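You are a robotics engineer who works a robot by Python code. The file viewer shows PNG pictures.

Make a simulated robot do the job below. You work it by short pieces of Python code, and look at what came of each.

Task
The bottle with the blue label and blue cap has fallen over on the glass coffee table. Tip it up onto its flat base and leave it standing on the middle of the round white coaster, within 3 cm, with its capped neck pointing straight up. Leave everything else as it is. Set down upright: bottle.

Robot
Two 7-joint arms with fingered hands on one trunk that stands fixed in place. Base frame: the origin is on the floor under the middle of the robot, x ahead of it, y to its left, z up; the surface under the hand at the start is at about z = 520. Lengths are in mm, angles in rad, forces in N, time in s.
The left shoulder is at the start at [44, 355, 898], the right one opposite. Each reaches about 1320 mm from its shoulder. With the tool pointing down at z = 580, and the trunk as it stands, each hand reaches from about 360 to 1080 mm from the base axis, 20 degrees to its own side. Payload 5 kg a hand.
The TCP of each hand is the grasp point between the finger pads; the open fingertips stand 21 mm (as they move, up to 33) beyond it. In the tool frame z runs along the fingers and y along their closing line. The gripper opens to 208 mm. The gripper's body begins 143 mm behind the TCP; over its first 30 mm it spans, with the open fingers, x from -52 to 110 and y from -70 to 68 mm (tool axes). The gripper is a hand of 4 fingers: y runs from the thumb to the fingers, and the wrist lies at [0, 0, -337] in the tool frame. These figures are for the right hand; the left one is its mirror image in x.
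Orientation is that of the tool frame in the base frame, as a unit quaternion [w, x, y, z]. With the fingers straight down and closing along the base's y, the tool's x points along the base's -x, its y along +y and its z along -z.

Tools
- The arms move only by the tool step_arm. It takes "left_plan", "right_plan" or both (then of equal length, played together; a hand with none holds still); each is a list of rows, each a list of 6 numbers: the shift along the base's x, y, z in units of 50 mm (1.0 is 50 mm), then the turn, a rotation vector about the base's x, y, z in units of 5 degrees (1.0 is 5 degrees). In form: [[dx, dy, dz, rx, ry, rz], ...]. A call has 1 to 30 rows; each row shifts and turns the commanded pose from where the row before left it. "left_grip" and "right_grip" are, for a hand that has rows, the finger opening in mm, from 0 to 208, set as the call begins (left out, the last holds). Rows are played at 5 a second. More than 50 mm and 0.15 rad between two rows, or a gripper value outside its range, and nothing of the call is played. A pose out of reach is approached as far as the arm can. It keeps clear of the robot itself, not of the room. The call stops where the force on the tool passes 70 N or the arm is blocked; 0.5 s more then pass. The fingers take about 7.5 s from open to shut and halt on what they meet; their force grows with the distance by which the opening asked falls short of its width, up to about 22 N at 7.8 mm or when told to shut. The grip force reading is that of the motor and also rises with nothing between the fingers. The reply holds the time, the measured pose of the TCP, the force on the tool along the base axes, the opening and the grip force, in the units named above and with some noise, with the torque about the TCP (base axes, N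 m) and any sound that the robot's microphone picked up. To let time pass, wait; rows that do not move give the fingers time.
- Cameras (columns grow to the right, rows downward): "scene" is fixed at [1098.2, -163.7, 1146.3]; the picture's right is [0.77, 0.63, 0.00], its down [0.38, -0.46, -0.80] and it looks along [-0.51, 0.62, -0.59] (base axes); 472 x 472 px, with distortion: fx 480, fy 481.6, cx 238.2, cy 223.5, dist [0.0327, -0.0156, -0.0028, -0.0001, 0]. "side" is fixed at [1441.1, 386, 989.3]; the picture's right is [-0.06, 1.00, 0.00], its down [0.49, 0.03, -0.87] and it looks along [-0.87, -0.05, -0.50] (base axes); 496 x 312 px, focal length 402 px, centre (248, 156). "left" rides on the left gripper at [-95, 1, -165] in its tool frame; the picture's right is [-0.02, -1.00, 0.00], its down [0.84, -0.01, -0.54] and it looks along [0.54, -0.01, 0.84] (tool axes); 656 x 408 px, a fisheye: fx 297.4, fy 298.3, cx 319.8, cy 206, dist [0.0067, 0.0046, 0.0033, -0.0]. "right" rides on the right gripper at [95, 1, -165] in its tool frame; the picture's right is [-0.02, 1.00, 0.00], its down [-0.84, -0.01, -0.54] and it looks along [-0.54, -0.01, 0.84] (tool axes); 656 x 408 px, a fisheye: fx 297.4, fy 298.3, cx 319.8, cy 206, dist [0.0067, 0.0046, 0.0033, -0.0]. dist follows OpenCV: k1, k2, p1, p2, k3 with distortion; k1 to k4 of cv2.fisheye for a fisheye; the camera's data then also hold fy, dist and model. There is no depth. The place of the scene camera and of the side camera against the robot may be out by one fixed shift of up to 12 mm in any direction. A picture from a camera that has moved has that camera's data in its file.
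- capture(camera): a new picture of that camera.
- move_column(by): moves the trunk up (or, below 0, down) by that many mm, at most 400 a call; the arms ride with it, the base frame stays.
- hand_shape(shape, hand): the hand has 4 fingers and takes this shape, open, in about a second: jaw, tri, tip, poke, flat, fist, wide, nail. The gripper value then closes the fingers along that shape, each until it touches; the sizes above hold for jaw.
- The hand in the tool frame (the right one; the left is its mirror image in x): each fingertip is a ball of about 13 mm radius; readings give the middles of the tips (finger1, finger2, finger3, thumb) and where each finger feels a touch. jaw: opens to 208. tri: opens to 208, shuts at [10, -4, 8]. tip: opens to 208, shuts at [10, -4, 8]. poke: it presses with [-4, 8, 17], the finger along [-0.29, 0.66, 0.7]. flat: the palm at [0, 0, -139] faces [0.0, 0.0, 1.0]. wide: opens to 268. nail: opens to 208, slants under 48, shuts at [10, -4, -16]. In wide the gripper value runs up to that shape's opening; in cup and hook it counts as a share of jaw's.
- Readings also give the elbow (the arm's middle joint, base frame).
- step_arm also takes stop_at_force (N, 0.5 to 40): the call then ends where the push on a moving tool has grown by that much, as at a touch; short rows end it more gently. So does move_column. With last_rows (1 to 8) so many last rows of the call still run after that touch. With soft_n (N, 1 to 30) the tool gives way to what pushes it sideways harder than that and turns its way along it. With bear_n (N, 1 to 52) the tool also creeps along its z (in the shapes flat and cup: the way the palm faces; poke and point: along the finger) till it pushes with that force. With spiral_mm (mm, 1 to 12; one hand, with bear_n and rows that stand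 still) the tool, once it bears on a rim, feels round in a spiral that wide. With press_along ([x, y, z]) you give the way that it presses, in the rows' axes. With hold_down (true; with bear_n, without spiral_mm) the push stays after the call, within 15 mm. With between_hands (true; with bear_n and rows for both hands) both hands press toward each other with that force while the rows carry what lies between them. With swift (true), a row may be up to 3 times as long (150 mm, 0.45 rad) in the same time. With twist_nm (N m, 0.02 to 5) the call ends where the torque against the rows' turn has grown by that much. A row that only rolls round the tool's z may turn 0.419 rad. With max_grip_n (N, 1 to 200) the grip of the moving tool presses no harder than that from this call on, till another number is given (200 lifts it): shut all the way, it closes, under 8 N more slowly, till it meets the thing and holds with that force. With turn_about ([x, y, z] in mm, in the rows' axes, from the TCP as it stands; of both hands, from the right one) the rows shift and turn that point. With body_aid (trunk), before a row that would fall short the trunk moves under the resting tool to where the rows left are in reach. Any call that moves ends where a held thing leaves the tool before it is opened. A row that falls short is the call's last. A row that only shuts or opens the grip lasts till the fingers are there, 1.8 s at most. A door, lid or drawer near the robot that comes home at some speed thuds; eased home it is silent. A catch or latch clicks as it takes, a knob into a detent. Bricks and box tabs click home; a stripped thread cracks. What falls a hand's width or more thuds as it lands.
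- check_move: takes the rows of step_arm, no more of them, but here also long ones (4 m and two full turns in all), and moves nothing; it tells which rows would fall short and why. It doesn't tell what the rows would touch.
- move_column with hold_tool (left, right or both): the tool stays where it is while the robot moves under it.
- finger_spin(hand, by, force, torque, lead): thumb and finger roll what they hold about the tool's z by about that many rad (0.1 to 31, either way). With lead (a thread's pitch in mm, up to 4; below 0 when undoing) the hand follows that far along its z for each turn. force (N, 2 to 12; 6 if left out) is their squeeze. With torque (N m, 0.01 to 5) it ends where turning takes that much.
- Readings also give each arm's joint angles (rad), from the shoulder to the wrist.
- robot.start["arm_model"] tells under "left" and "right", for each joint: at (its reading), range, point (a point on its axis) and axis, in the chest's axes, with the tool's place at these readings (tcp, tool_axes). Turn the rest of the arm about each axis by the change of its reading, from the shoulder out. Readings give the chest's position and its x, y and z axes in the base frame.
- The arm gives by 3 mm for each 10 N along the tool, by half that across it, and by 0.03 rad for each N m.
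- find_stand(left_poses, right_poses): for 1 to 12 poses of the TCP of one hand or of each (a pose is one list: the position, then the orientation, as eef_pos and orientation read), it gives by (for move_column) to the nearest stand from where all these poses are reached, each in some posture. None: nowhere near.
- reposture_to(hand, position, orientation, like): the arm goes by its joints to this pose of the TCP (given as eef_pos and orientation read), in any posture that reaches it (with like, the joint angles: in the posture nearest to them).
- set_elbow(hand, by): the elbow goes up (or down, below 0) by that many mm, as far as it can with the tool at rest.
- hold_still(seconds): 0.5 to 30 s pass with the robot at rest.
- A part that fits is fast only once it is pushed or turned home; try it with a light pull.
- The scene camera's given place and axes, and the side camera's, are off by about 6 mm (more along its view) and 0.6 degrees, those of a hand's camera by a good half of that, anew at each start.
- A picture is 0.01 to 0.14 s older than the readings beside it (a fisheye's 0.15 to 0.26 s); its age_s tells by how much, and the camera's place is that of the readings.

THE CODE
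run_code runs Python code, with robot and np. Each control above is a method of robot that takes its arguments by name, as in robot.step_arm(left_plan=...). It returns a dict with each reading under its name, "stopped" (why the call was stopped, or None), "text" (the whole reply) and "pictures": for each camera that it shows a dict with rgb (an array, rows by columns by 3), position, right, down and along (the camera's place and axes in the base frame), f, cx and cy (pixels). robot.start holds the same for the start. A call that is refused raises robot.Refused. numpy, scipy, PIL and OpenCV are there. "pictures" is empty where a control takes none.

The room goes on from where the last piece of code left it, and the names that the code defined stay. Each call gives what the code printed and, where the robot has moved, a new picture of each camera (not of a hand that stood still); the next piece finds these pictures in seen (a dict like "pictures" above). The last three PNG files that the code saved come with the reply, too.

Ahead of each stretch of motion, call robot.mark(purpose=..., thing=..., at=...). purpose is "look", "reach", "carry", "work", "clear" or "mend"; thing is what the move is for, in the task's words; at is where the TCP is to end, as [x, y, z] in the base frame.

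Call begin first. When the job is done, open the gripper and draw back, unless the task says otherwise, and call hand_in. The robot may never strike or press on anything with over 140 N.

Request:
begin()

```text
The code runs in /workdir/runs/start0.
time: 0.0
left_eef_pos: [656.6, 664.8, 768.9]
left_orientation: [0.001, -0.214, 0.977, 0.001]
left_ft_force: [-0.2, 0.4, 0.6]
left_ft_torque: [0.01, -0.01, 0.0]
left_finger_gap: 207.3
left_grasp_force: 0.0
left_shape: jaw
left_fingertips: [[-28.5, 117.2, 8.4], [29.6, 117.8, 7.8], [28.4, -116.7, 8.0], [-28.5, -116.9, 8.3]]
left_joint angles: [1.618, 1.204, -1.084, 1.66, -1.548, 2.011, -0.682]
left_elbow: [258.5, 817.6, 905.3]
right_eef_pos: [675.1, -0.7, 744.5]
right_orientation: [0.0, -0.215, 0.977, 0.0]
right_ft_force: [0.3, -0.6, 1.4]
right_ft_torque: [0.04, -0.01, -0.02]
right_finger_gap: 208.0
right_grasp_force: 0.1
right_shape: jaw
right_fingertips: [[28.7, 115.4, 9.4], [-29.4, 115.8, 9.1], [-29.0, -116.5, 9.1], [29.4, -116.9, 7.5]]
right_joint angles: [1.637, 0.188, -1.162, 1.571, -1.604, 1.972, 2.508]
right_elbow: [551.2, -417.4, 899.0]
trunk travel left (down, up): [-278.0, 343.0]
chest position: [24.3, 0.8, 900.8]
chest axes: [[0.9953, 0.0, -0.0966], [0.0, 1.0, 0.0], [0.0966, 0.0, 0.9953]]
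at 0 s; pictures: scene, right, left, side
```

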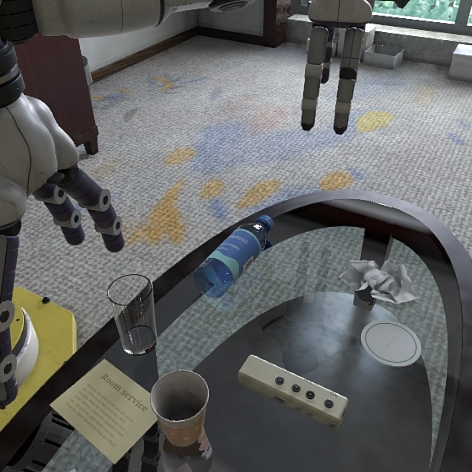

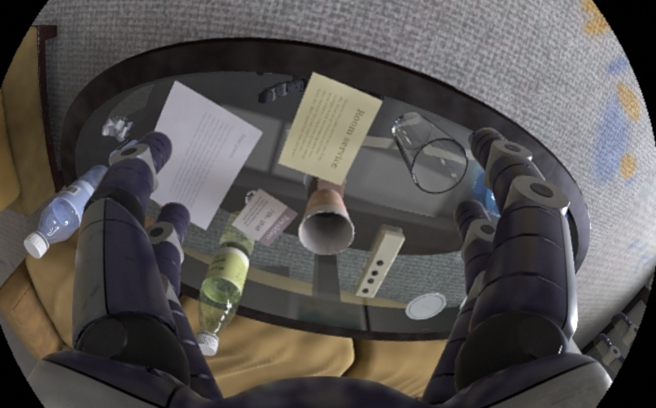

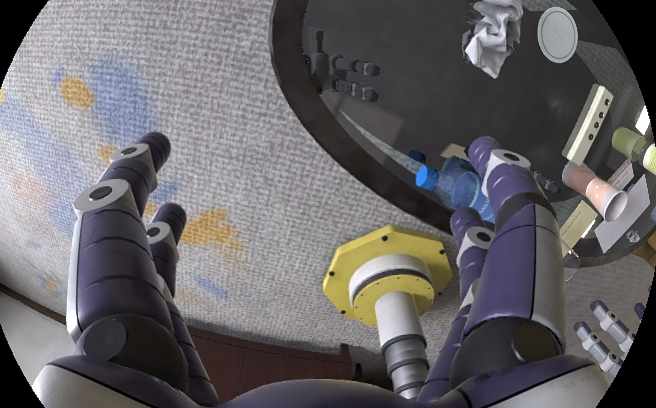

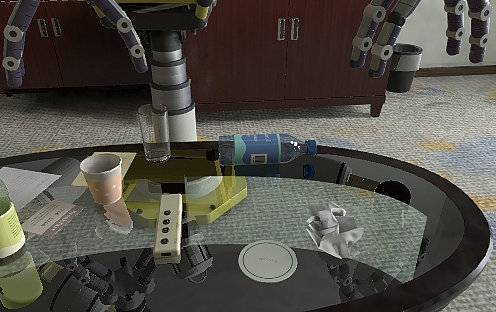

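```python
from PIL import Image
import cv2, json
S=robot.start
print(S.keys())
P=S['pictures']
for k,v in P.items():
    print(k,{a:(b if a!='rgb' else b.shape) for a,b in v.items()})
print(json.dumps(S['arm_model'],default=lambda o: np.array(o).tolist()))
def crop(p,box,s,name):
    im=Image.fromarray(p['rgb']).crop(box)
    im=im.resize((im.width*s,im.height*s),Image.BICUBIC); im.save(name)
crop(P['scene'],(170,190,440,390),4,'a.png')
crop(P['side'],(190,110,390,300),5,'b.png')
crop(P['left'],(400,0,640,250),4,'c.png')
```

```text
dict_keys(['stopped', 'text', 'time', 'left_eef_pos', 'left_orientation', 'left_ft_force', 'left_ft_torque', 'left_finger_gap', 'left_grasp_force', 'left_shape', 'left_fingertips', 'left_joint angles', 'left_elbow', 'right_eef_pos', 'right_orientation', 'right_ft_force', 'right_ft_torque', 'right_finger_gap', 'right_grasp_force', 'right_shape', 'right_fingertips', 'right_joint angles', 'right_elbow', 'trunk travel left (down, up)', 'chest position', 'chest axes', 'pictures', 'arm_model'])
scene {'position': array([1098.2, -163.7, 1146.3]), 'right': array([0.7738, 0.6334, 0.    ]), 'down': array([ 0.3766, -0.46  , -0.8041]), 'along': array([-0.5093,  0.6222, -0.5945]), 'f': 480.0, 'cx': 238.2, 'cy': 223.5, 'fy': 481.6, 'dist': array([ 0.0327, -0.0156, -0.0028, -0.0001,  0.    ]), 'model': 'radial', 'age_s': 0.066, 'rgb': (472, 472, 3)}
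right {'position': array([588.8, -38.1, 908.9]), 'right': array([-0.4048,  0.9144, -0.    ]), 'down': array([0.7701, 0.3409, 0.5393]), 'along': array([ 0.4931,  0.2183, -0.8422]), 'f': 297.4, 'cx': 319.8, 'cy': 206.0, 'fy': 298.3, 'dist': array([ 0.0067,  0.0046,  0.0033, -0.    ]), 'model': 'fisheye', 'age_s': 0.24, 'rgb': (408, 656, 3)}
left {'position': array([741.4, 706.3, 936. ]), 'right': array([ 4.316e-01, -9.021e-01,  3.000e-04]), 'down': array([-0.7605, -0.3637,  0.5379]), 'along': array([-0.4851, -0.2324, -0.843 ]), 'f': 297.4, 'cx': 319.8, 'cy': 206.0, 'fy': 298.3, 'dist': array([ 0.0067,  0.0046,  0.0033, -0.    ]), 'model': 'fisheye', 'age_s': 0.244, 'rgb': (408, 656, 3)}
side {'position': array([1441.1,  386. ,  989.3]), 'right': array([-0.0606,  0.9982,  0.    ]), 'down': array([ 0.4943,  0.03  , -0.8688]), 'along': array([-0.8672, -0.0526, -0.4952]), 'f': 402.5, 'cx': 248.0, 'cy': 156.0, 'age_s': 0.065, 'rgb': (312, 496, 3)}
{"left": {"at": [1.6174, 1.20428, -1.08402, 1.66068, -1.54863, 2.00992, -0.68207], "range": [[-1.15192, 2.96706], [-0.40143, 2.56563], [-2.56563, 2.56563], [0.03491, 2.51327], [-2.86234, 2.86234], [-2.00713, 2.00713], [-3.00197, 3.00197]], "point": [[20.0, 268.6, 0.0], [20.0, 355.3, 0.0], [74.8, 498.0, 2.5], [232.3, 819.3, 27.3], [363.7, 792.7, 105.2], [609.1, 665.0, 265.8], [614.4, 665.0, 211.1]], "axis": [[0.0, -1.0, 0.0], [-0.0466, 0.0, 0.9989], [-0.3581, -0.9336, -0.0167], [0.4774, -0.1677, -0.8625], [-0.7671, 0.3993, -0.5022], [0.439, 0.8974, 0.0429], [-0.0973, 0.0, 0.9953]], "slides": [false, false, false, false, false, false, false], "tcp": [641.9, 665.0, -69.7], "tool_axes": [[-0.9039, -0.4186, -0.0883], [-0.4166, 0.9082, -0.0407], [0.0973, 0.0, -0.9953]]}, "right": {"at": [1.63712, 0.18832, -1.16256, 1.5701, -1.60326, 1.97292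, 2.50734], "range": [[-1.15192, 2.96706], [-0.40143, 2.56563], [-2.56563, 2.56563], [0.03491, 2.51327], [-2.86234, 2.86234], [-2.00713, 2.00713], [-3.00197, 3.00197]], "point": [[20.0, -268.6, 0.0], [20.0, -355.3, 0.0], [169.9, -383.9, 10.0], [524.9, -417.2, 48.4], [583.3, -288.5, 112.1], [630.0, -0.1, 242.5], [635.3, -0.1, 187.7]], "axis": [[0.0, -1.0, 0.0], [0.0663, 0.0, -0.9978], [0.9802, -0.1872, 0.0652], [-0.135, -0.3899, 0.9109], [0.1459, 0.9015, 0.4075], [-0.9751, 0.2005, -0.0944], [0.0964, 0.0003, -0.9953]], "slides": [false, false, false, false, false, false, false], "tcp": [662.5, 0.0, -93.1], "tool_axes": [[-0.9037, -0.419, -0.0876], [-0.4171, 0.908, -0.0401], [0.0964, 0.0003, -0.9953]]}}
at 0 s; pictures: a.png, b.png, c.png
```

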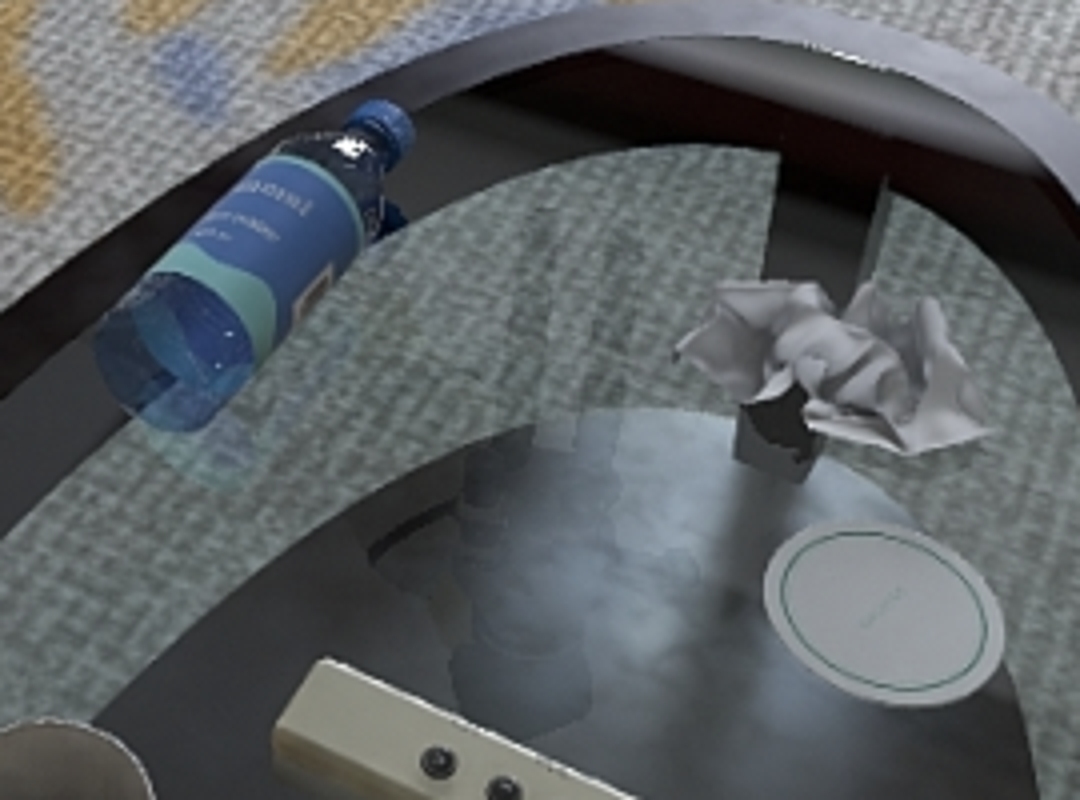

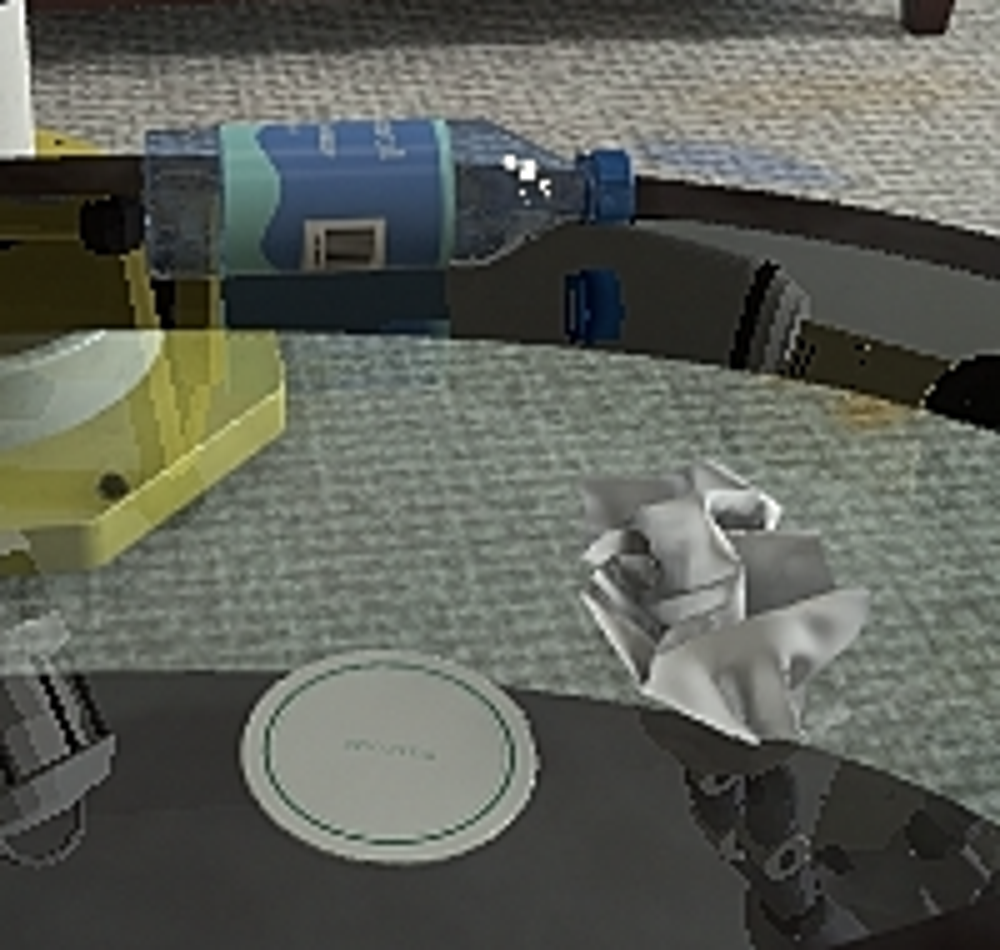

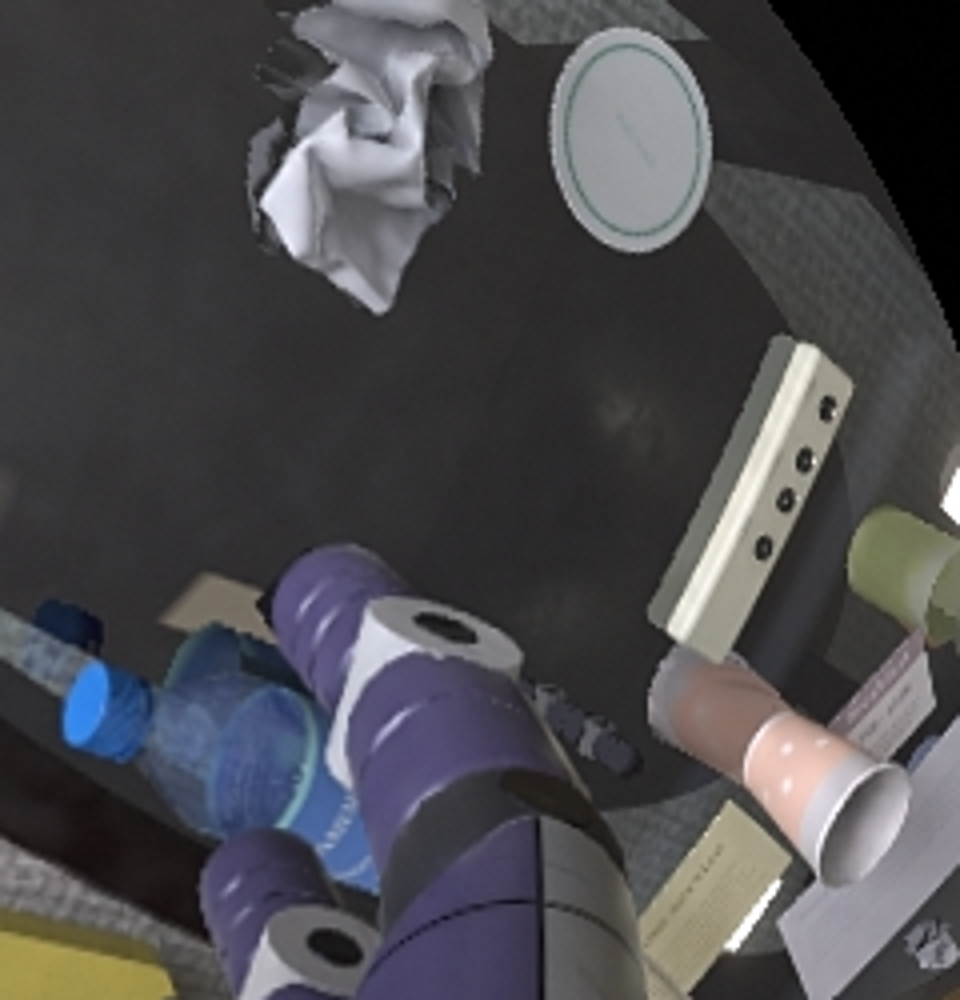

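```python
from scipy.spatial.transform import Rotation as Rot
from scipy.optimize import least_squares
def K(p): return np.array([[p['f'],0,p['cx']],[0,p.get('fy',p['f']),p['cy']],[0,0,1.]])
def RC(p): return np.array([p['right'],p['down'],p['along']]).T
def ray(p,u,v):
    pt=np.array([[[u,v]]],float)
    m=p.get('model')
    if m=='fisheye': n=cv2.fisheye.undistortPoints(pt,K(p),np.array(p['dist'],float))[0,0]
    elif m: n=cv2.undistortPoints(pt,K(p),np.array(p['dist'],float))[0,0]
    else: n=np.array([(u-p['cx'])/p['f'],(v-p['cy'])/p['f']])
    d=RC(p)@np.array([n[0],n[1],1]); return np.array(p['position'],float),d/np.linalg.norm(d)
def proj(p,X):
    X=np.atleast_2d(np.array(X,float)); c=(X-p['position'])@RC(p)
    m=p.get('model')
    if m=='fisheye':
        r=np.hypot(c[:,0],c[:,1]); th=np.arctan2(r,c[:,2]); k=p['dist']
        td=th*(1+k[0]*th**2+k[1]*th**4+k[2]*th**6+k[3]*th**8)
        return np.c_[p['cx']+p['f']*td*c[:,0]/r,p['cy']+p['fy']*td*c[:,1]/r]
    d=np.array(p['dist'],float) if m else np.zeros(5)
    return cv2.projectPoints(c,np.zeros(3),np.zeros(3),K(p),d)[0][:,0]
def onz(p,u,v,z):
    o,d=ray(p,u,v); return o+d*(z-o[2])/d[2]
def tri(obs):
    A=np.zeros((3,3));b=np.zeros(3);R=[]
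    for p,u,v in obs:
        o,d=ray(p,u,v);M=np.eye(3)-np.outer(d,d);A+=M;b+=M@o;R.append((o,M))
    X=np.linalg.solve(A,b);return X.round(1),[round(float(np.linalg.norm(M@(X-o))),1) for o,M in R]
sc,sd,lf,rt=P['scene'],P['side'],P['left'],P['right']
A=lambda x,y:(sc,170+(x+.5)/4-.5,190+(y+.5)/4-.5)
B=lambda x,y:(sd,190+(x+.5)/5-.5,110+(y+.5)/5-.5)
C=lambda x,y:(lf,400+(x+.5)/4-.5,(y+.5)/4-.5)
print('coaster',tri([A(884,611),B(390,751),C(632,139),(rt,426,305)]))
print('coaster',tri([A(884,611),B(390,751),C(632,139)]))
print('coaster',tri([A(884,611),B(390,751)]))
for z in (520,523): print([onz(*o,z).round(1) for o in [A(884,611),B(390,751),C(632,139),(rt,426,305)]])
print('cap mid',tri([A(382,130),B(610,187),C(108,712)]))
print('cap top',tri([B(628,187),C(86,702)]))
print('base',tri([A(158,370),B(148,205)]))
print('button',tri([(sc,279.5,380.5),(sd,167,212),C(764,548)]))
print('glass base',tri([(sc,139,341),(sd,157,157)]), 'top',tri([(sc,130,290),(sd,152,108),(rt,440,165)]))
print('paper tip',tri([A(675,355),B(585,480),C(382,312)]),tri([A(905,450),B(757,742)]))
crop(P['scene'],(0,0,472,472),2,'a.png')
crop(P['side'],(0,0,496,312),3,'b.png')
crop(P['right'],(0,0,656,408),2,'c.png')
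```

```text
coaster (array([960.5, 388.4, 520.3]), [6.7, 2.5, 2.0, 6.5])
coaster (array([960.4, 390.4, 523.4]), [4.1, 2.0, 3.3])
coaster (array([964.8, 388.6, 528.5]), [0.4, 0.4])
[array([962.6, 396.7, 520. ]), array([956.5, 388.4, 520. ]), array([958.4, 388.8, 520. ]), array([957.1, 379.3, 520. ])]
[array([963.3, 394. , 523. ]), array([959.6, 388.4, 523. ]), array([956.9, 391.1, 523. ]), array([954.2, 376. , 523. ])]
cap mid (array([639.1, 482.4, 562. ]), [2.7, 3.1, 0.9])
cap top (array([636.1, 489.5, 557.5]), [0.9, 0.9])
base (array([671.7, 277.4, 564. ]), [2.6, 2.6])
button (array([870.1, 207.1, 540.6]), [2.4, 2.5, 2.3])
glass base (array([651.2, 129.8, 530.6]), [2.4, 2.4]) top (array([648.6, 128.4, 645.8]), [3.5, 3.2, 5.2])
paper tip (array([823.7, 460.3, 533.8]), [3.1, 1.4, 2.8]) (array([923.4, 512.6, 497.7]), [1.4, 1.4])
at 0 s; pictures: a.png, b.png, c.png
```

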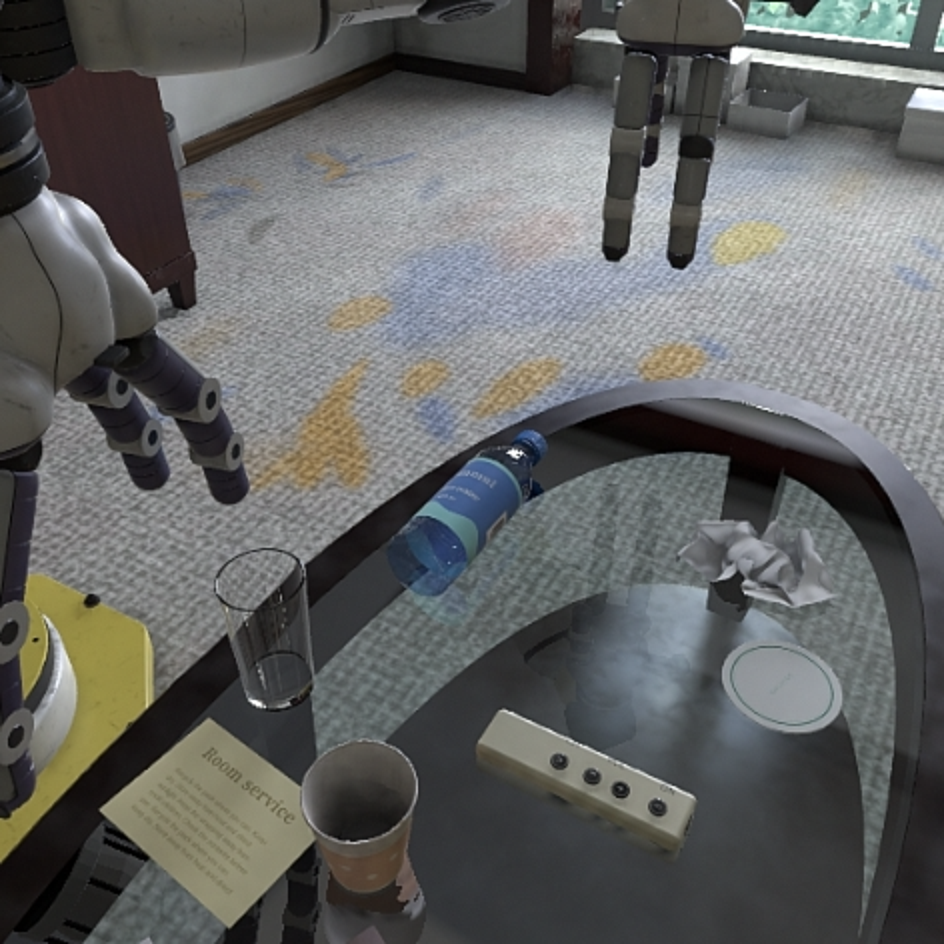

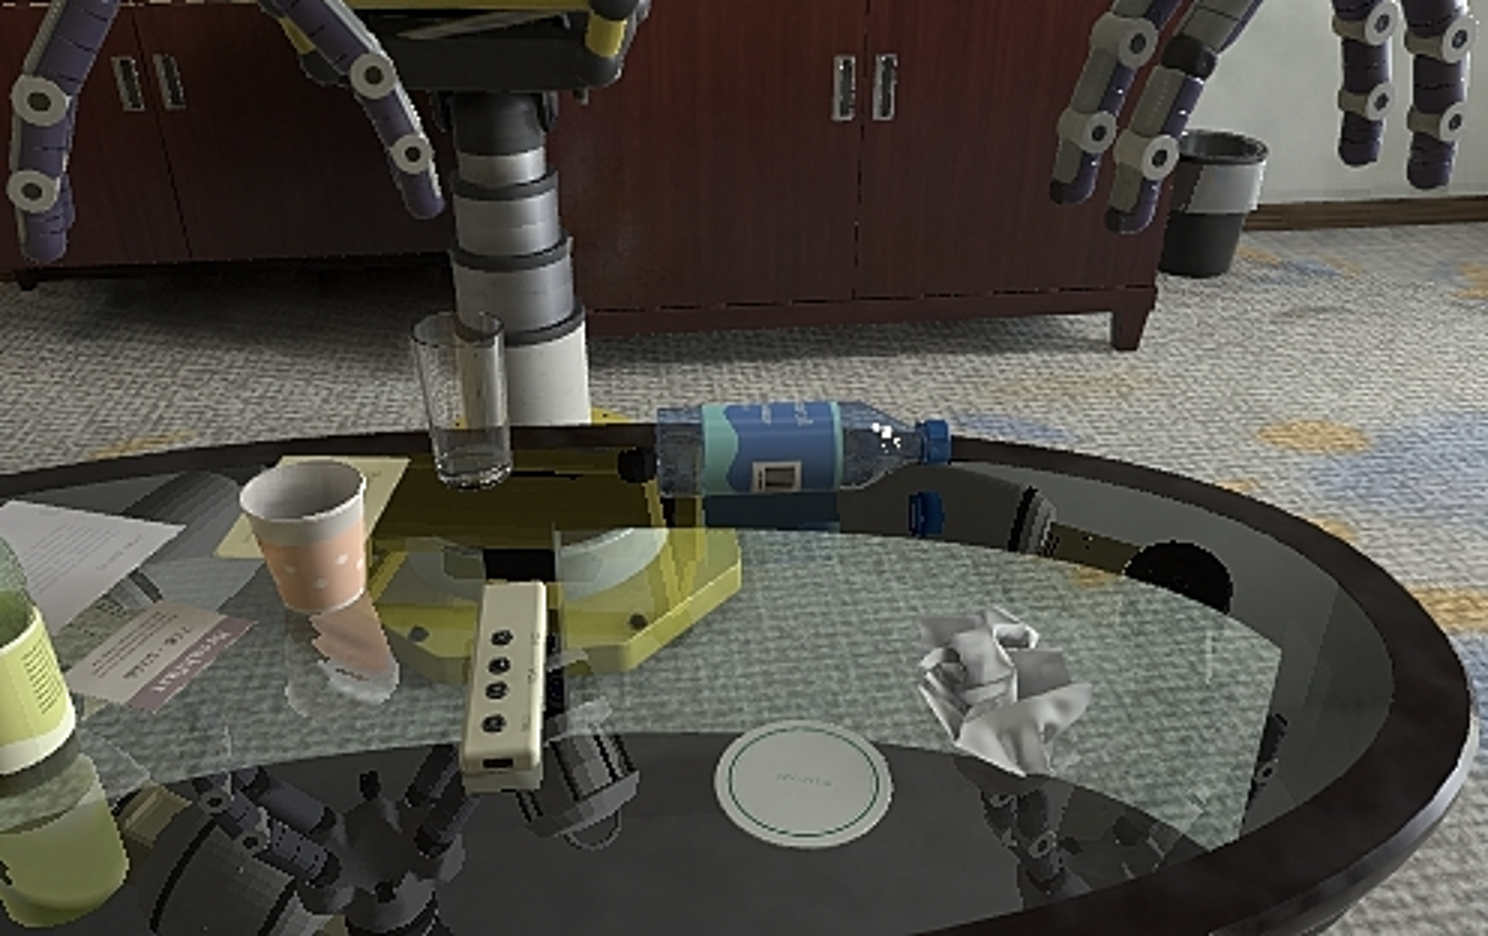

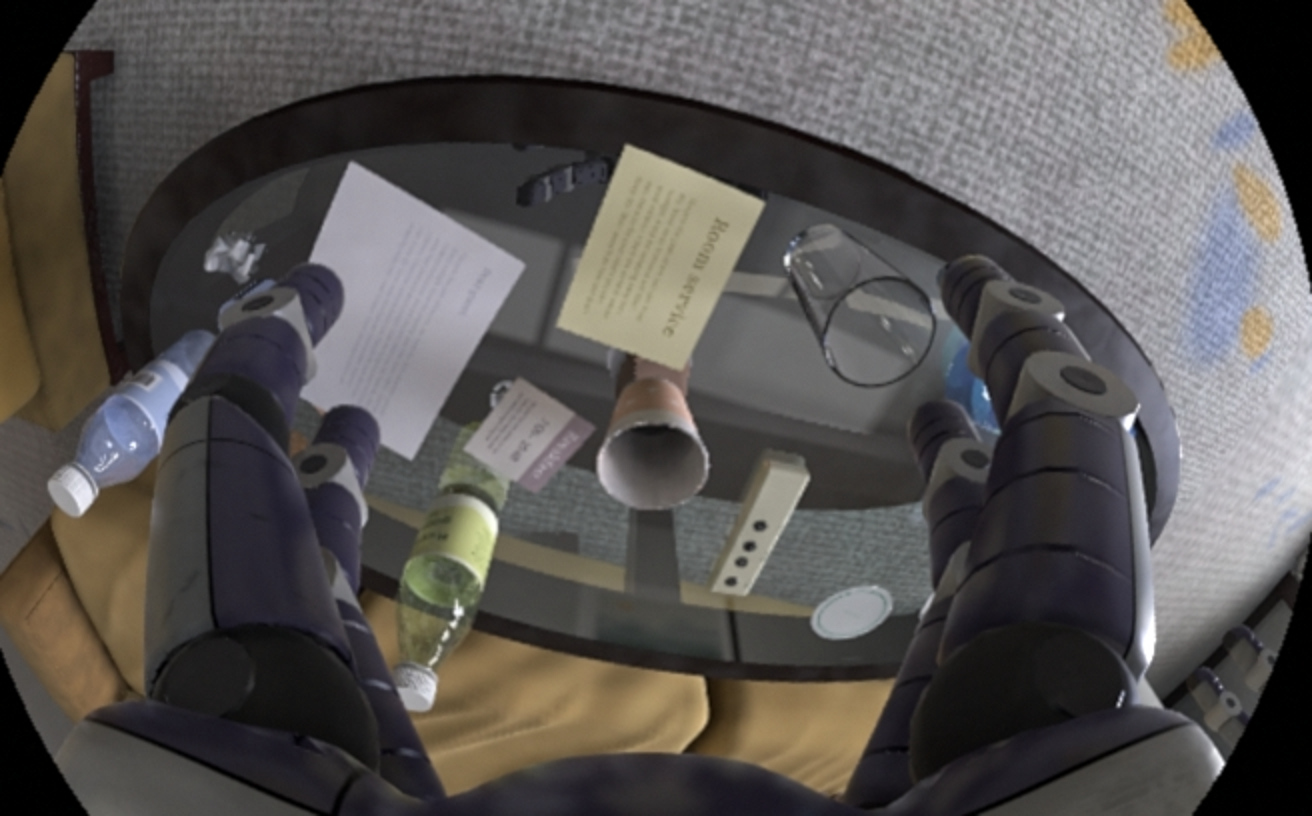

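```python
def Q2R(q): return Rot.from_quat([q[1],q[2],q[3],q[0]])
def R2Q(R): q=R.as_quat(); return [q[3],q[0],q[1],q[2]]
def tips(r,h): return Q2R(r[h+'_orientation']).apply(np.array(r[h+'_fingertips']))+np.array(r[h+'_eef_pos'])
def overlay(p,box,s,name,pts=(),lines=()):
    im=np.array(Image.fromarray(p['rgb']).crop(box).resize(((box[2]-box[0])*s,(box[3]-box[1])*s),Image.BICUBIC))
    f=lambda X:((proj(p,X)-np.array(box[:2])+.5)*s-.5)
    for X in pts:
        for u in f(X): cv2.circle(im,(int(u[0]),int(u[1])),3,(255,0,0),-1)
    for L in lines: cv2.polylines(im,[f(L).round().astype(np.int32)],False,(255,255,0),1)
    Image.fromarray(im).save(name)
def circ(c,n,r):
    n=np.array(n,float);n/=np.linalg.norm(n);u=np.cross(n,[.3,.1,1]);u/=np.linalg.norm(u);v=np.cross(n,u)
    t=np.linspace(0,2*np.pi,40)[:,None];return np.array(c)+r*(np.cos(t)*u+np.sin(t)*v)
T=np.r_[tips(S,'left'),tips(S,'right')]
for p,n,box,s in((sc,'a.png',(0,0,472,472),3),(sd,'b.png',(0,0,496,312),3),(lf,'c.png',(0,0,656,408),2)):
    overlay(p,box,s,n,lines=[circ(t,t-p['position'],13) for t in T])
def pose(zdir,xdir):
    z=np.array(zdir,float);z/=np.linalg.norm(z);x=np.array(xdir,float);x-=z*(x@z);x/=np.linalg.norm(x)
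    return Rot.from_matrix(np.c_[x,np.cross(z,x),z])
def row(p0,R0,p1,R1): return list(np.r_[(np.array(p1)-p0)/50,np.degrees((R1*R0.inv()).as_rotvec())/5])
base=np.array([667,280,553.]);cap=np.array([633,491,553.]);a=(cap-base)/np.linalg.norm(cap-base)
up=np.array([0,0,1.])
p0=np.array(S['left_eef_pos']);R0=Q2R(S['left_orientation'])
for thd in (10,15):
  th=np.radians(thd)
  Rg=pose(-up*np.cos(th)-a*np.sin(th),-a); pg=base+a*92
  for yaw in (-10,5,20):
    h=np.array([np.cos(np.radians(yaw)),np.sin(np.radians(yaw)),0])
    Rf=pose(h*np.cos(th)-up*np.sin(th),-up); pf=np.array([960,389,616.])
    pre=pg-Rg.apply([0,0,100])
    W=[(p0,R0),(pre,Rg),(pg,Rg),(pg+up*60,Rg),(pf+up*70,Rf),(pf,Rf),(pf-Rf.apply([0,0,150]),Rf)]
    r=robot.check_move(left_plan=[row(*W[i],*W[i+1]) for i in range(len(W)-1)])
    print(thd,yaw,r['text'])
```

```text
10 -10 left hand would fall short: row 4, 5, 6 (row 4: joint 5 at its end (1 is at the shoulder); short by 58.0 mm and 0.436 rad; another posture of the arm reaches the last pose; with body_aid the robot looks for a place from which the rows are in reach)
left fingertips at the last pose, as now bent (base frame): [[848.0, 528.0, 669.0], [838.0, 530.0, 612.0], [797.0, 299.0, 612.0], [807.0, 298.0, 669.0]]
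10 5 left hand would fall short: row 4, 5, 6 (row 4: joint 3, 5 at its end (1 is at the shoulder); short by 34.0 mm and 0.244 rad; another posture of the arm reaches the last pose; with body_aid the robot looks for a place from which the rows are in reach)
left fingertips at the last pose, as now bent (base frame): [[816.0, 494.0, 669.0], [806.0, 493.0, 612.0], [826.0, 260.0, 612.0], [836.0, 261.0, 669.0]]
10 20 every row is in reach
left fingertips at the last pose, as now bent (base frame): [[794.0, 453.0, 669.0], [784.0, 450.0, 612.0], [864.0, 230.0, 612.0], [873.0, 233.0, 669.0]]
15 -10 every row is in reach
left fingertips at the last pose, as now bent (base frame): [[853.0, 527.0, 681.0], [838.0, 529.0, 625.0], [797.0, 299.0, 625.0], [812.0, 297.0, 681.0]]
15 5 left hand would fall short: row 4, 5, 6 (row 4: joint 3, 5 at its end (1 is at the shoulder); short by 21.0 mm and 0.157 rad; another posture of the arm reaches the last pose; with body_aid the robot looks for a place from which the rows are in reach)
left fingertips at the last pose, as now bent (base frame): [[821.0, 494.0, 681.0], [806.0, 493.0, 625.0], [826.0, 260.0, 625.0], [841.0, 261.0, 681.0]]
15 20 every row is in reach
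left fingertips at the last pose, as now bent (base frame): [[798.0, 455.0, 681.0], [784.0, 450.0, 625.0], [864.0, 230.0, 625.0], [878.0, 235.0, 681.0]]
at 0 s; pictures: scene, side, a.png, b.png, c.png
```

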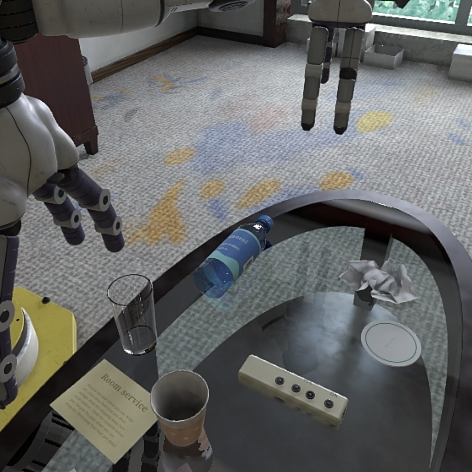

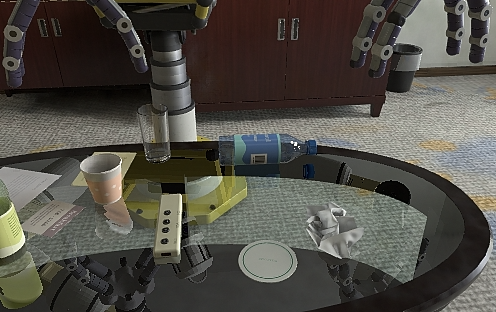

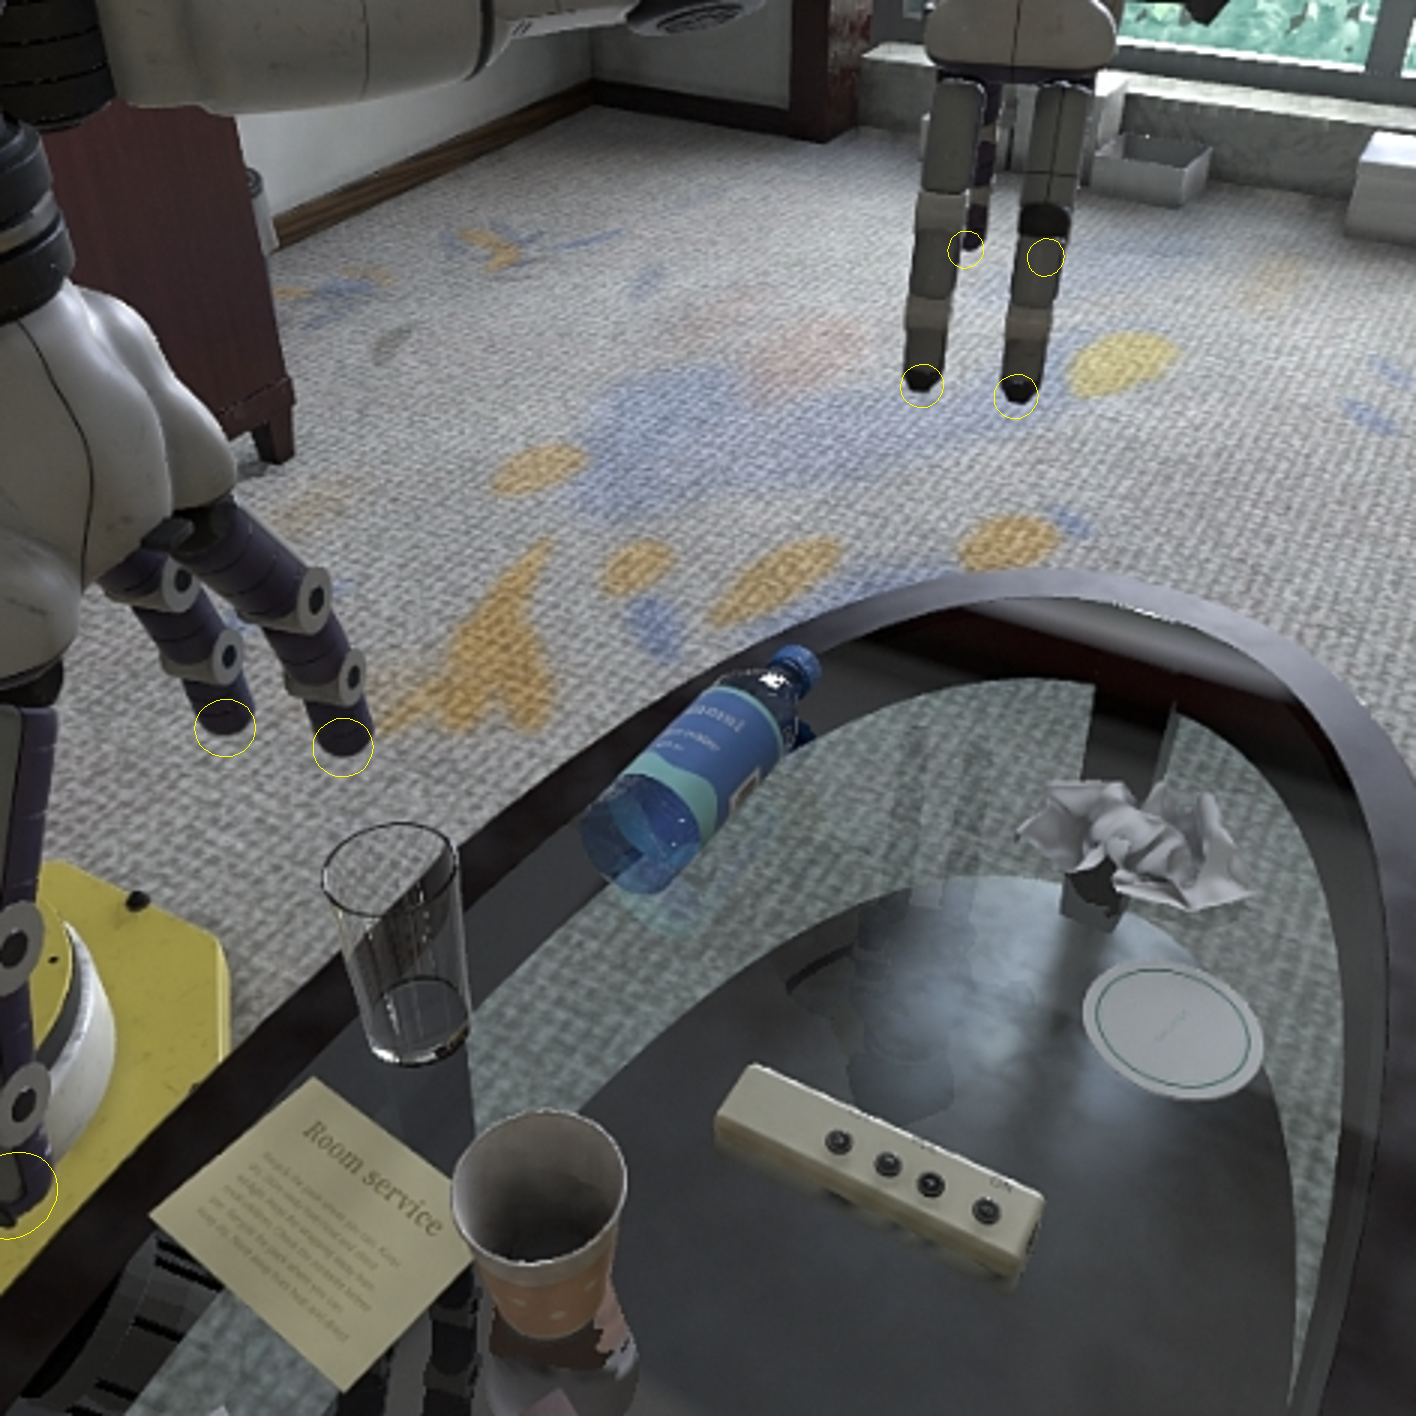

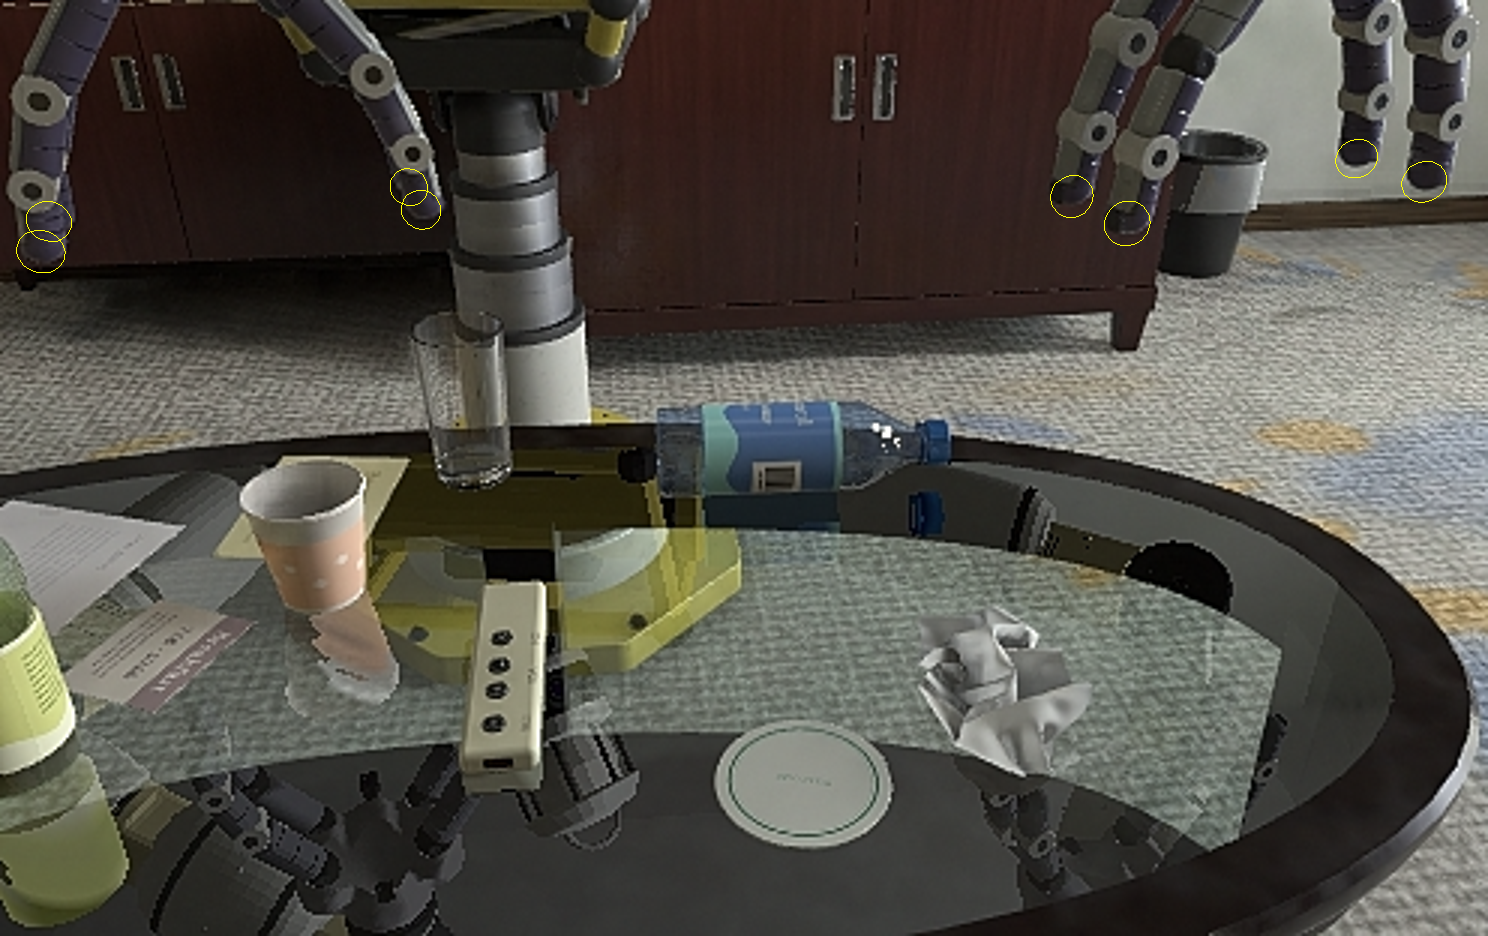

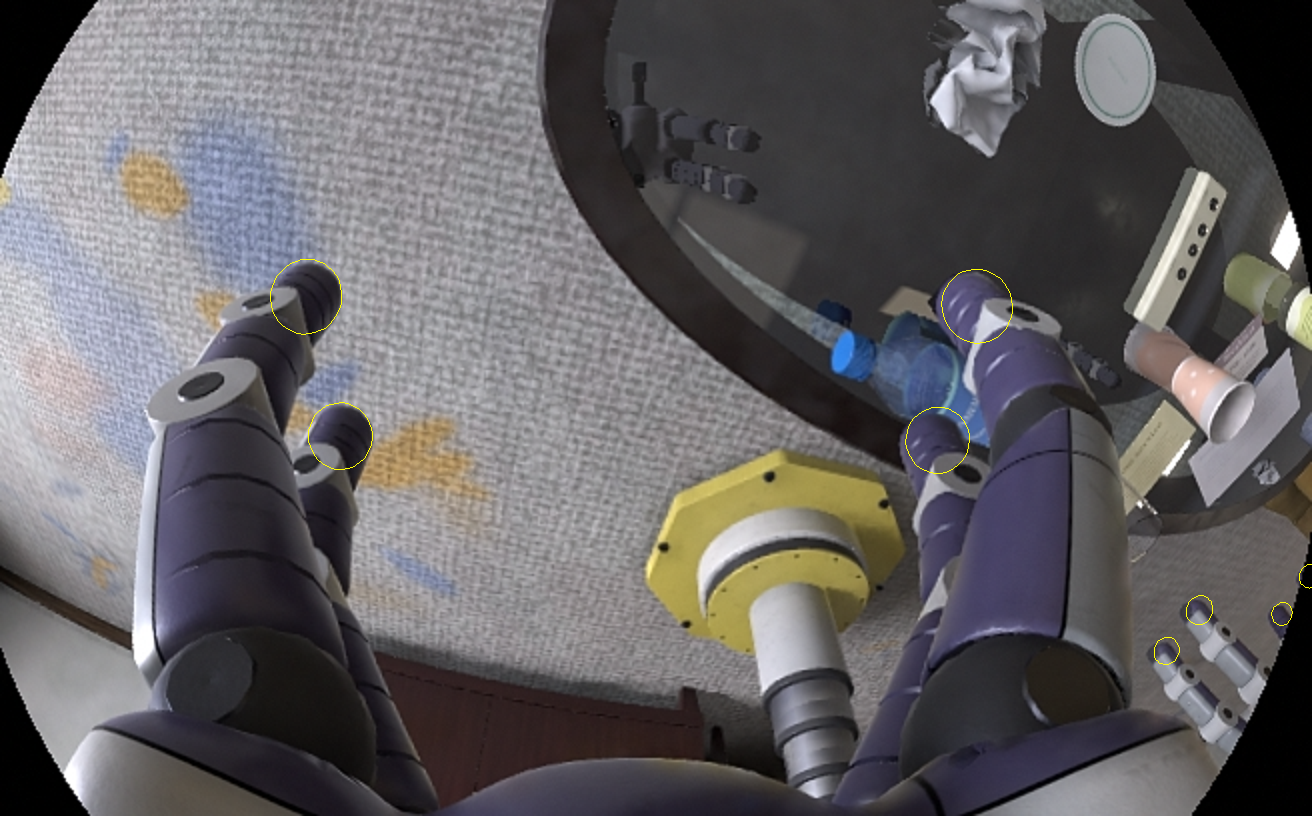

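```python
M=S['arm_model']['left']
cp=np.array(S['chest position']);CR=np.array(S['chest axes'])
print('chest test',cp+CR.T@np.array(M['tcp']),cp+CR@np.array(M['tcp']))
def fk(q,dz=0):
    R=np.eye(3);t=np.zeros(3);pts=[];ax=[]
    for i in range(7):
        p=np.array(M['point'][i]);w=np.array(M['axis'][i]);w=w/np.linalg.norm(w)
        pts.append(R@p+t);ax.append(R@w)
        Ri=Rot.from_rotvec(w*(q[i]-M['at'][i])).as_matrix()
        t=R@(p-Ri@p)+t;R=R@Ri
    c=cp+[0,0,dz]
    return c+CR.T@(R@np.array(M['tcp'])+t),Rot.from_matrix(CR.T@R@np.array(M['tool_axes']).T),c+np.array(pts)@CR,np.array(ax)@CR
q0=np.array(S['left_joint angles']);o=fk(q0);print(o[0],R2Q(o[1]))
lo,hi=np.array(M['range']).T
def ik(q,p,R,dz=0):
    def f(x):
        o=fk(x,dz);return np.r_[o[0]-p,300*(o[1]*R.inv()).as_rotvec(),3*(x-q)]
    r=least_squares(f,np.clip(q,lo+1e-3,hi-1e-3),bounds=(lo,hi),max_nfev=30);return r.x,np.linalg.norm(r.fun[:6])
def sim(W,q,n=5,dz=0,v=True):
    for (pa,Ra),(pb,Rb) in zip(W[:-1],W[1:]):
        rv=(Rb*Ra.inv()).as_rotvec();nn=n if np.linalg.norm(rv)>.1 else 1
        for s in np.linspace(0,1,nn+1)[1:]:
            q,e=ik(q,pa+(pb-pa)*s,Rot.from_rotvec(rv*s)*Ra,dz)
            o=fk(q,dz)
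            if v: print(q.round(2),round(e,1),'elbow',o[2][3].round(),'wrist',o[2][5].round())
    return q
np.set_printoptions(suppress=True,linewidth=160)
th=np.radians(12)
Rg=pose(-up*np.cos(th)-a*np.sin(th),-a); pg=base+a*92;pre=pg-Rg.apply([0,0,100])
qg=sim([(p0,R0),(pre,Rg),(pg,Rg),(pg+up*60,Rg)],q0)
for yaw in (-35,-20,0,20,35):
    h=np.array([np.cos(np.radians(yaw)),np.sin(np.radians(yaw)),0])
    Rf=pose(h*np.cos(th)-up*np.sin(th),-up); pf=np.array([960,389,616.])
    W=[(p0,R0),(pre,Rg),(pg,Rg),(pg+up*60,Rg),(pf+up*70,Rf),(pf,Rf),(pf-Rf.apply([0,0,120]),Rf)]
    print(yaw,robot.check_move(left_plan=[row(*W[i],*W[i+1]) for i in range(len(W)-1)])['text'].split('\n')[0])
    sim(W[3:],qg,6)
```

```text
chest test [656.45005 665.8     769.42005] [669.91609 665.8     893.43513]
[656.28437889 665.82302107 769.78778568] [np.float64(-6.123607402882625e-05), np.float64(-0.2143342202975981), np.float64(0.9767603672200702), np.float64(-0.00015260300584961942)]
[ 1.58  1.18 -1.09  1.72 -1.5   1.96 -0.32] 0.0 elbow [270. 814. 897.] wrist [ 660.  624. 1082.]
[ 1.55  1.15 -1.1   1.78 -1.46  1.9   0.03] 0.0 elbow [281. 809. 889.] wrist [ 660.  584. 1057.]
[ 1.52  1.13 -1.11  1.84 -1.43  1.83  0.37] 0.0 elbow [292. 802. 879.] wrist [ 656.  544. 1032.]
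[ 1.49  1.1  -1.13  1.9  -1.44  1.74  0.71] 0.0 elbow [304. 795. 869.] wrist [ 649.  503. 1007.]
[ 1.46  1.06 -1.14  1.96 -1.46  1.65  1.05] 0.0 elbow [319. 785. 857.] wrist [638. 460. 981.]
[ 1.35  1.05 -1.21  1.97 -1.58  1.53  1.06] 0.0 elbow [319. 780. 822.] wrist [641. 440. 883.]
[ 1.42  1.04 -1.17  1.97 -1.51  1.61  1.08] 0.0 elbow [327. 778. 842.] wrist [641. 440. 943.]
-35 every row is in reach
[ 1.46  1.01 -1.21  2.04 -1.76  1.57  0.82] 0.0 elbow [340. 770. 851.] wrist [618. 401. 950.]
[ 1.47  1.03 -1.26  2.11 -2.01  1.45  0.56] 0.0 elbow [332. 776. 852.] wrist [590. 389. 931.]
[ 1.44  1.09 -1.31  2.15 -2.27  1.23  0.28] 0.0 elbow [307. 791. 847.] wrist [574. 405. 893.]
[ 1.39  1.16 -1.37  2.12 -2.49  0.9  -0.  ] 0.0 elbow [276. 808. 841.] wrist [581. 447. 843.]
[ 1.38  1.19 -1.44  1.97 -2.63  0.47 -0.29] 0.0 elbow [262. 814. 839.] wrist [618. 508. 794.]
[ 1.53  1.14 -1.67  1.72 -2.8  -0.02 -0.44] 0.1 elbow [289. 803. 861.] wrist [690. 578. 756.]
[ 1.27  1.11 -1.46  1.67 -2.83 -0.04 -0.52] 0.1 elbow [287. 795. 801.] wrist [690. 578. 686.]
[ 1.21  1.34 -1.42  1.85 -2.81 -0.09 -0.54] 0.0 elbow [184. 844. 836.] wrist [594. 645. 711.]
-20 every row is in reach
[ 1.48  0.99 -1.23  2.02 -1.75  1.62  0.86] 0.0 elbow [352. 761. 853.] wrist [626. 390. 953.]
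[ 1.51  0.97 -1.29  2.08 -2.01  1.56  0.64] 0.0 elbow [358. 758. 859.] wrist [603. 362. 938.]
[ 1.5   1.   -1.37  2.13 -2.29  1.41  0.4 ] 0.0 elbow [346. 766. 856.] wrist [584. 361. 902.]
[ 1.47  1.06 -1.44  2.14 -2.57  1.17  0.17] 0.0 elbow [322. 782. 849.] wrist [580. 387. 853.]
[ 1.43  1.11 -1.49  2.06 -2.83  0.83 -0.02] 0.0 elbow [298. 796. 840.] wrist [601. 436. 801.]
[ 1.05  1.07 -1.08  1.88 -2.86  0.44 -0.53] 0.2 elbow [275. 789. 755.] wrist [650. 502. 756.]
[ 0.77  0.97 -0.82  1.83 -2.86  0.41 -0.71] 0.1 elbow [257. 762. 673.] wrist [650. 502. 686.]
[ 0.45  1.14 -0.54  2.08 -2.86  0.43 -0.68] 0.1 elbow [153. 812. 695.] wrist [540. 542. 711.]
0 left hand would fall short: row 4, 5, 6 (row 4: joint 5 at its end (1 is at the shoulder); short by 46.0 mm and 0.314 rad; another posture of the arm reaches the last pose; with body_aid the robot looks for a place from which the rows are in reach)
[ 1.5   0.95 -1.24  1.99 -1.74  1.67  0.91] 0.0 elbow [366. 751. 856.] wrist [638. 378. 956.]
[ 1.55  0.9  -1.33  2.03 -1.99  1.67  0.73] 0.0 elbow [388. 733. 867.] wrist [624. 332. 945.]
[ 1.58  0.88 -1.43  2.07 -2.27  1.61  0.54] 0.0 elbow [395. 727. 873.] wrist [608. 308. 912.]
[ 1.58  0.9  -1.54  2.09 -2.56  1.48  0.36] 0.0 elbow [389. 733. 871.] wrist [598. 310. 865.]
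[ 1.66  0.93 -1.75  2.07 -2.85  1.26  0.26] 0.1 elbow [377. 744. 889.] wrist [604. 338. 810.]
[ 0.49  0.02  0.15  1.96 -2.86  1.   -1.79] 33.1 elbow [275. 371. 443.] wrist [630. 434. 747.]
[ 0.51 -0.4   0.47  1.91 -2.86  0.92 -2.33] 19.0 elbow [266. 172. 477.] wrist [627. 408. 669.]
[ 0.33 -0.4   0.39  2.2  -2.86  1.06 -2.23] 17.2 elbow [189. 170. 446.] wrist [510. 408. 697.]
20 every row is in reach
[ 1.51  0.92 -1.26  1.96 -1.73  1.71  0.96] 0.0 elbow [379. 740. 859.] wrist [651. 368. 958.]
[ 1.58  0.83 -1.36  1.96 -1.96  1.77  0.82] 0.0 elbow [413. 709. 876.] wrist [649. 307. 950.]
[ 1.63  0.77 -1.49  1.97 -2.2   1.77  0.67] 0.0 elbow [434. 686. 889.] wrist [642. 263. 920.]
[ 1.67  0.74 -1.63  1.97 -2.46  1.71  0.52] 0.0 elbow [445. 673. 898.] wrist [636. 242. 873.]
[ 1.71  0.73 -1.8   1.96 -2.73  1.61  0.4 ] 0.1 elbow [448. 669. 908.] wrist [637. 247. 816.]
[ 2.05  0.57 -2.38  1.91 -2.86  1.4   0.64] 0.1 elbow [ 467.  607. 1038.] wrist [650. 276. 756.]
[ 2.03  0.43 -2.55  1.86 -2.86  1.38  0.85] 0.1 elbow [ 496.  550. 1038.] wrist [650. 276. 686.]
[ 2.09  0.42 -2.53  2.12 -2.81  1.61  0.88] 0.0 elbow [ 489.  546. 1063.] wrist [540. 236. 711.]
35 left hand would fall short: row 6 (row 6: the arm would meet the other arm; short by 50.0 mm and 0.0 rad; the last pose is in reach with the trunk moved by 50.0 mm; with body_aid the robot looks for a place from which the rows are in reach)
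[ 1.52  0.9  -1.26  1.93 -1.71  1.74  0.99] 0.0 elbow [387. 734. 861.] wrist [661. 363. 959.]
[ 1.6   0.79 -1.38  1.9  -1.92  1.83  0.87] 0.0 elbow [429. 692. 881.] wrist [671. 293. 953.]
[ 1.66  0.7  -1.51  1.87 -2.14  1.86  0.74] 0.0 elbow [458. 656. 899.] wrist [674. 237. 924.]
[ 1.71  0.63 -1.67  1.85 -2.37  1.84  0.62] 0.0 elbow [477. 627. 914.] wrist [675. 200. 878.]
[ 1.75  0.58 -1.83  1.82 -2.6   1.79  0.51] 0.0 elbow [489. 607. 924.] wrist [679. 188. 820.]
[ 1.77  0.55 -2.    1.77 -2.84  1.71  0.43] 0.0 elbow [496. 593. 931.] wrist [690. 200. 756.]
[ 1.72  0.51 -2.08  1.72 -2.86  1.68  0.53] 0.0 elbow [506. 574. 907.] wrist [690. 200. 686.]
[ 1.73  0.46 -2.04  1.92 -2.81  1.93  0.57] 0.0 elbow [516. 552. 914.] wrist [594. 133. 711.]
at 0 s; pictures: scene, side
```

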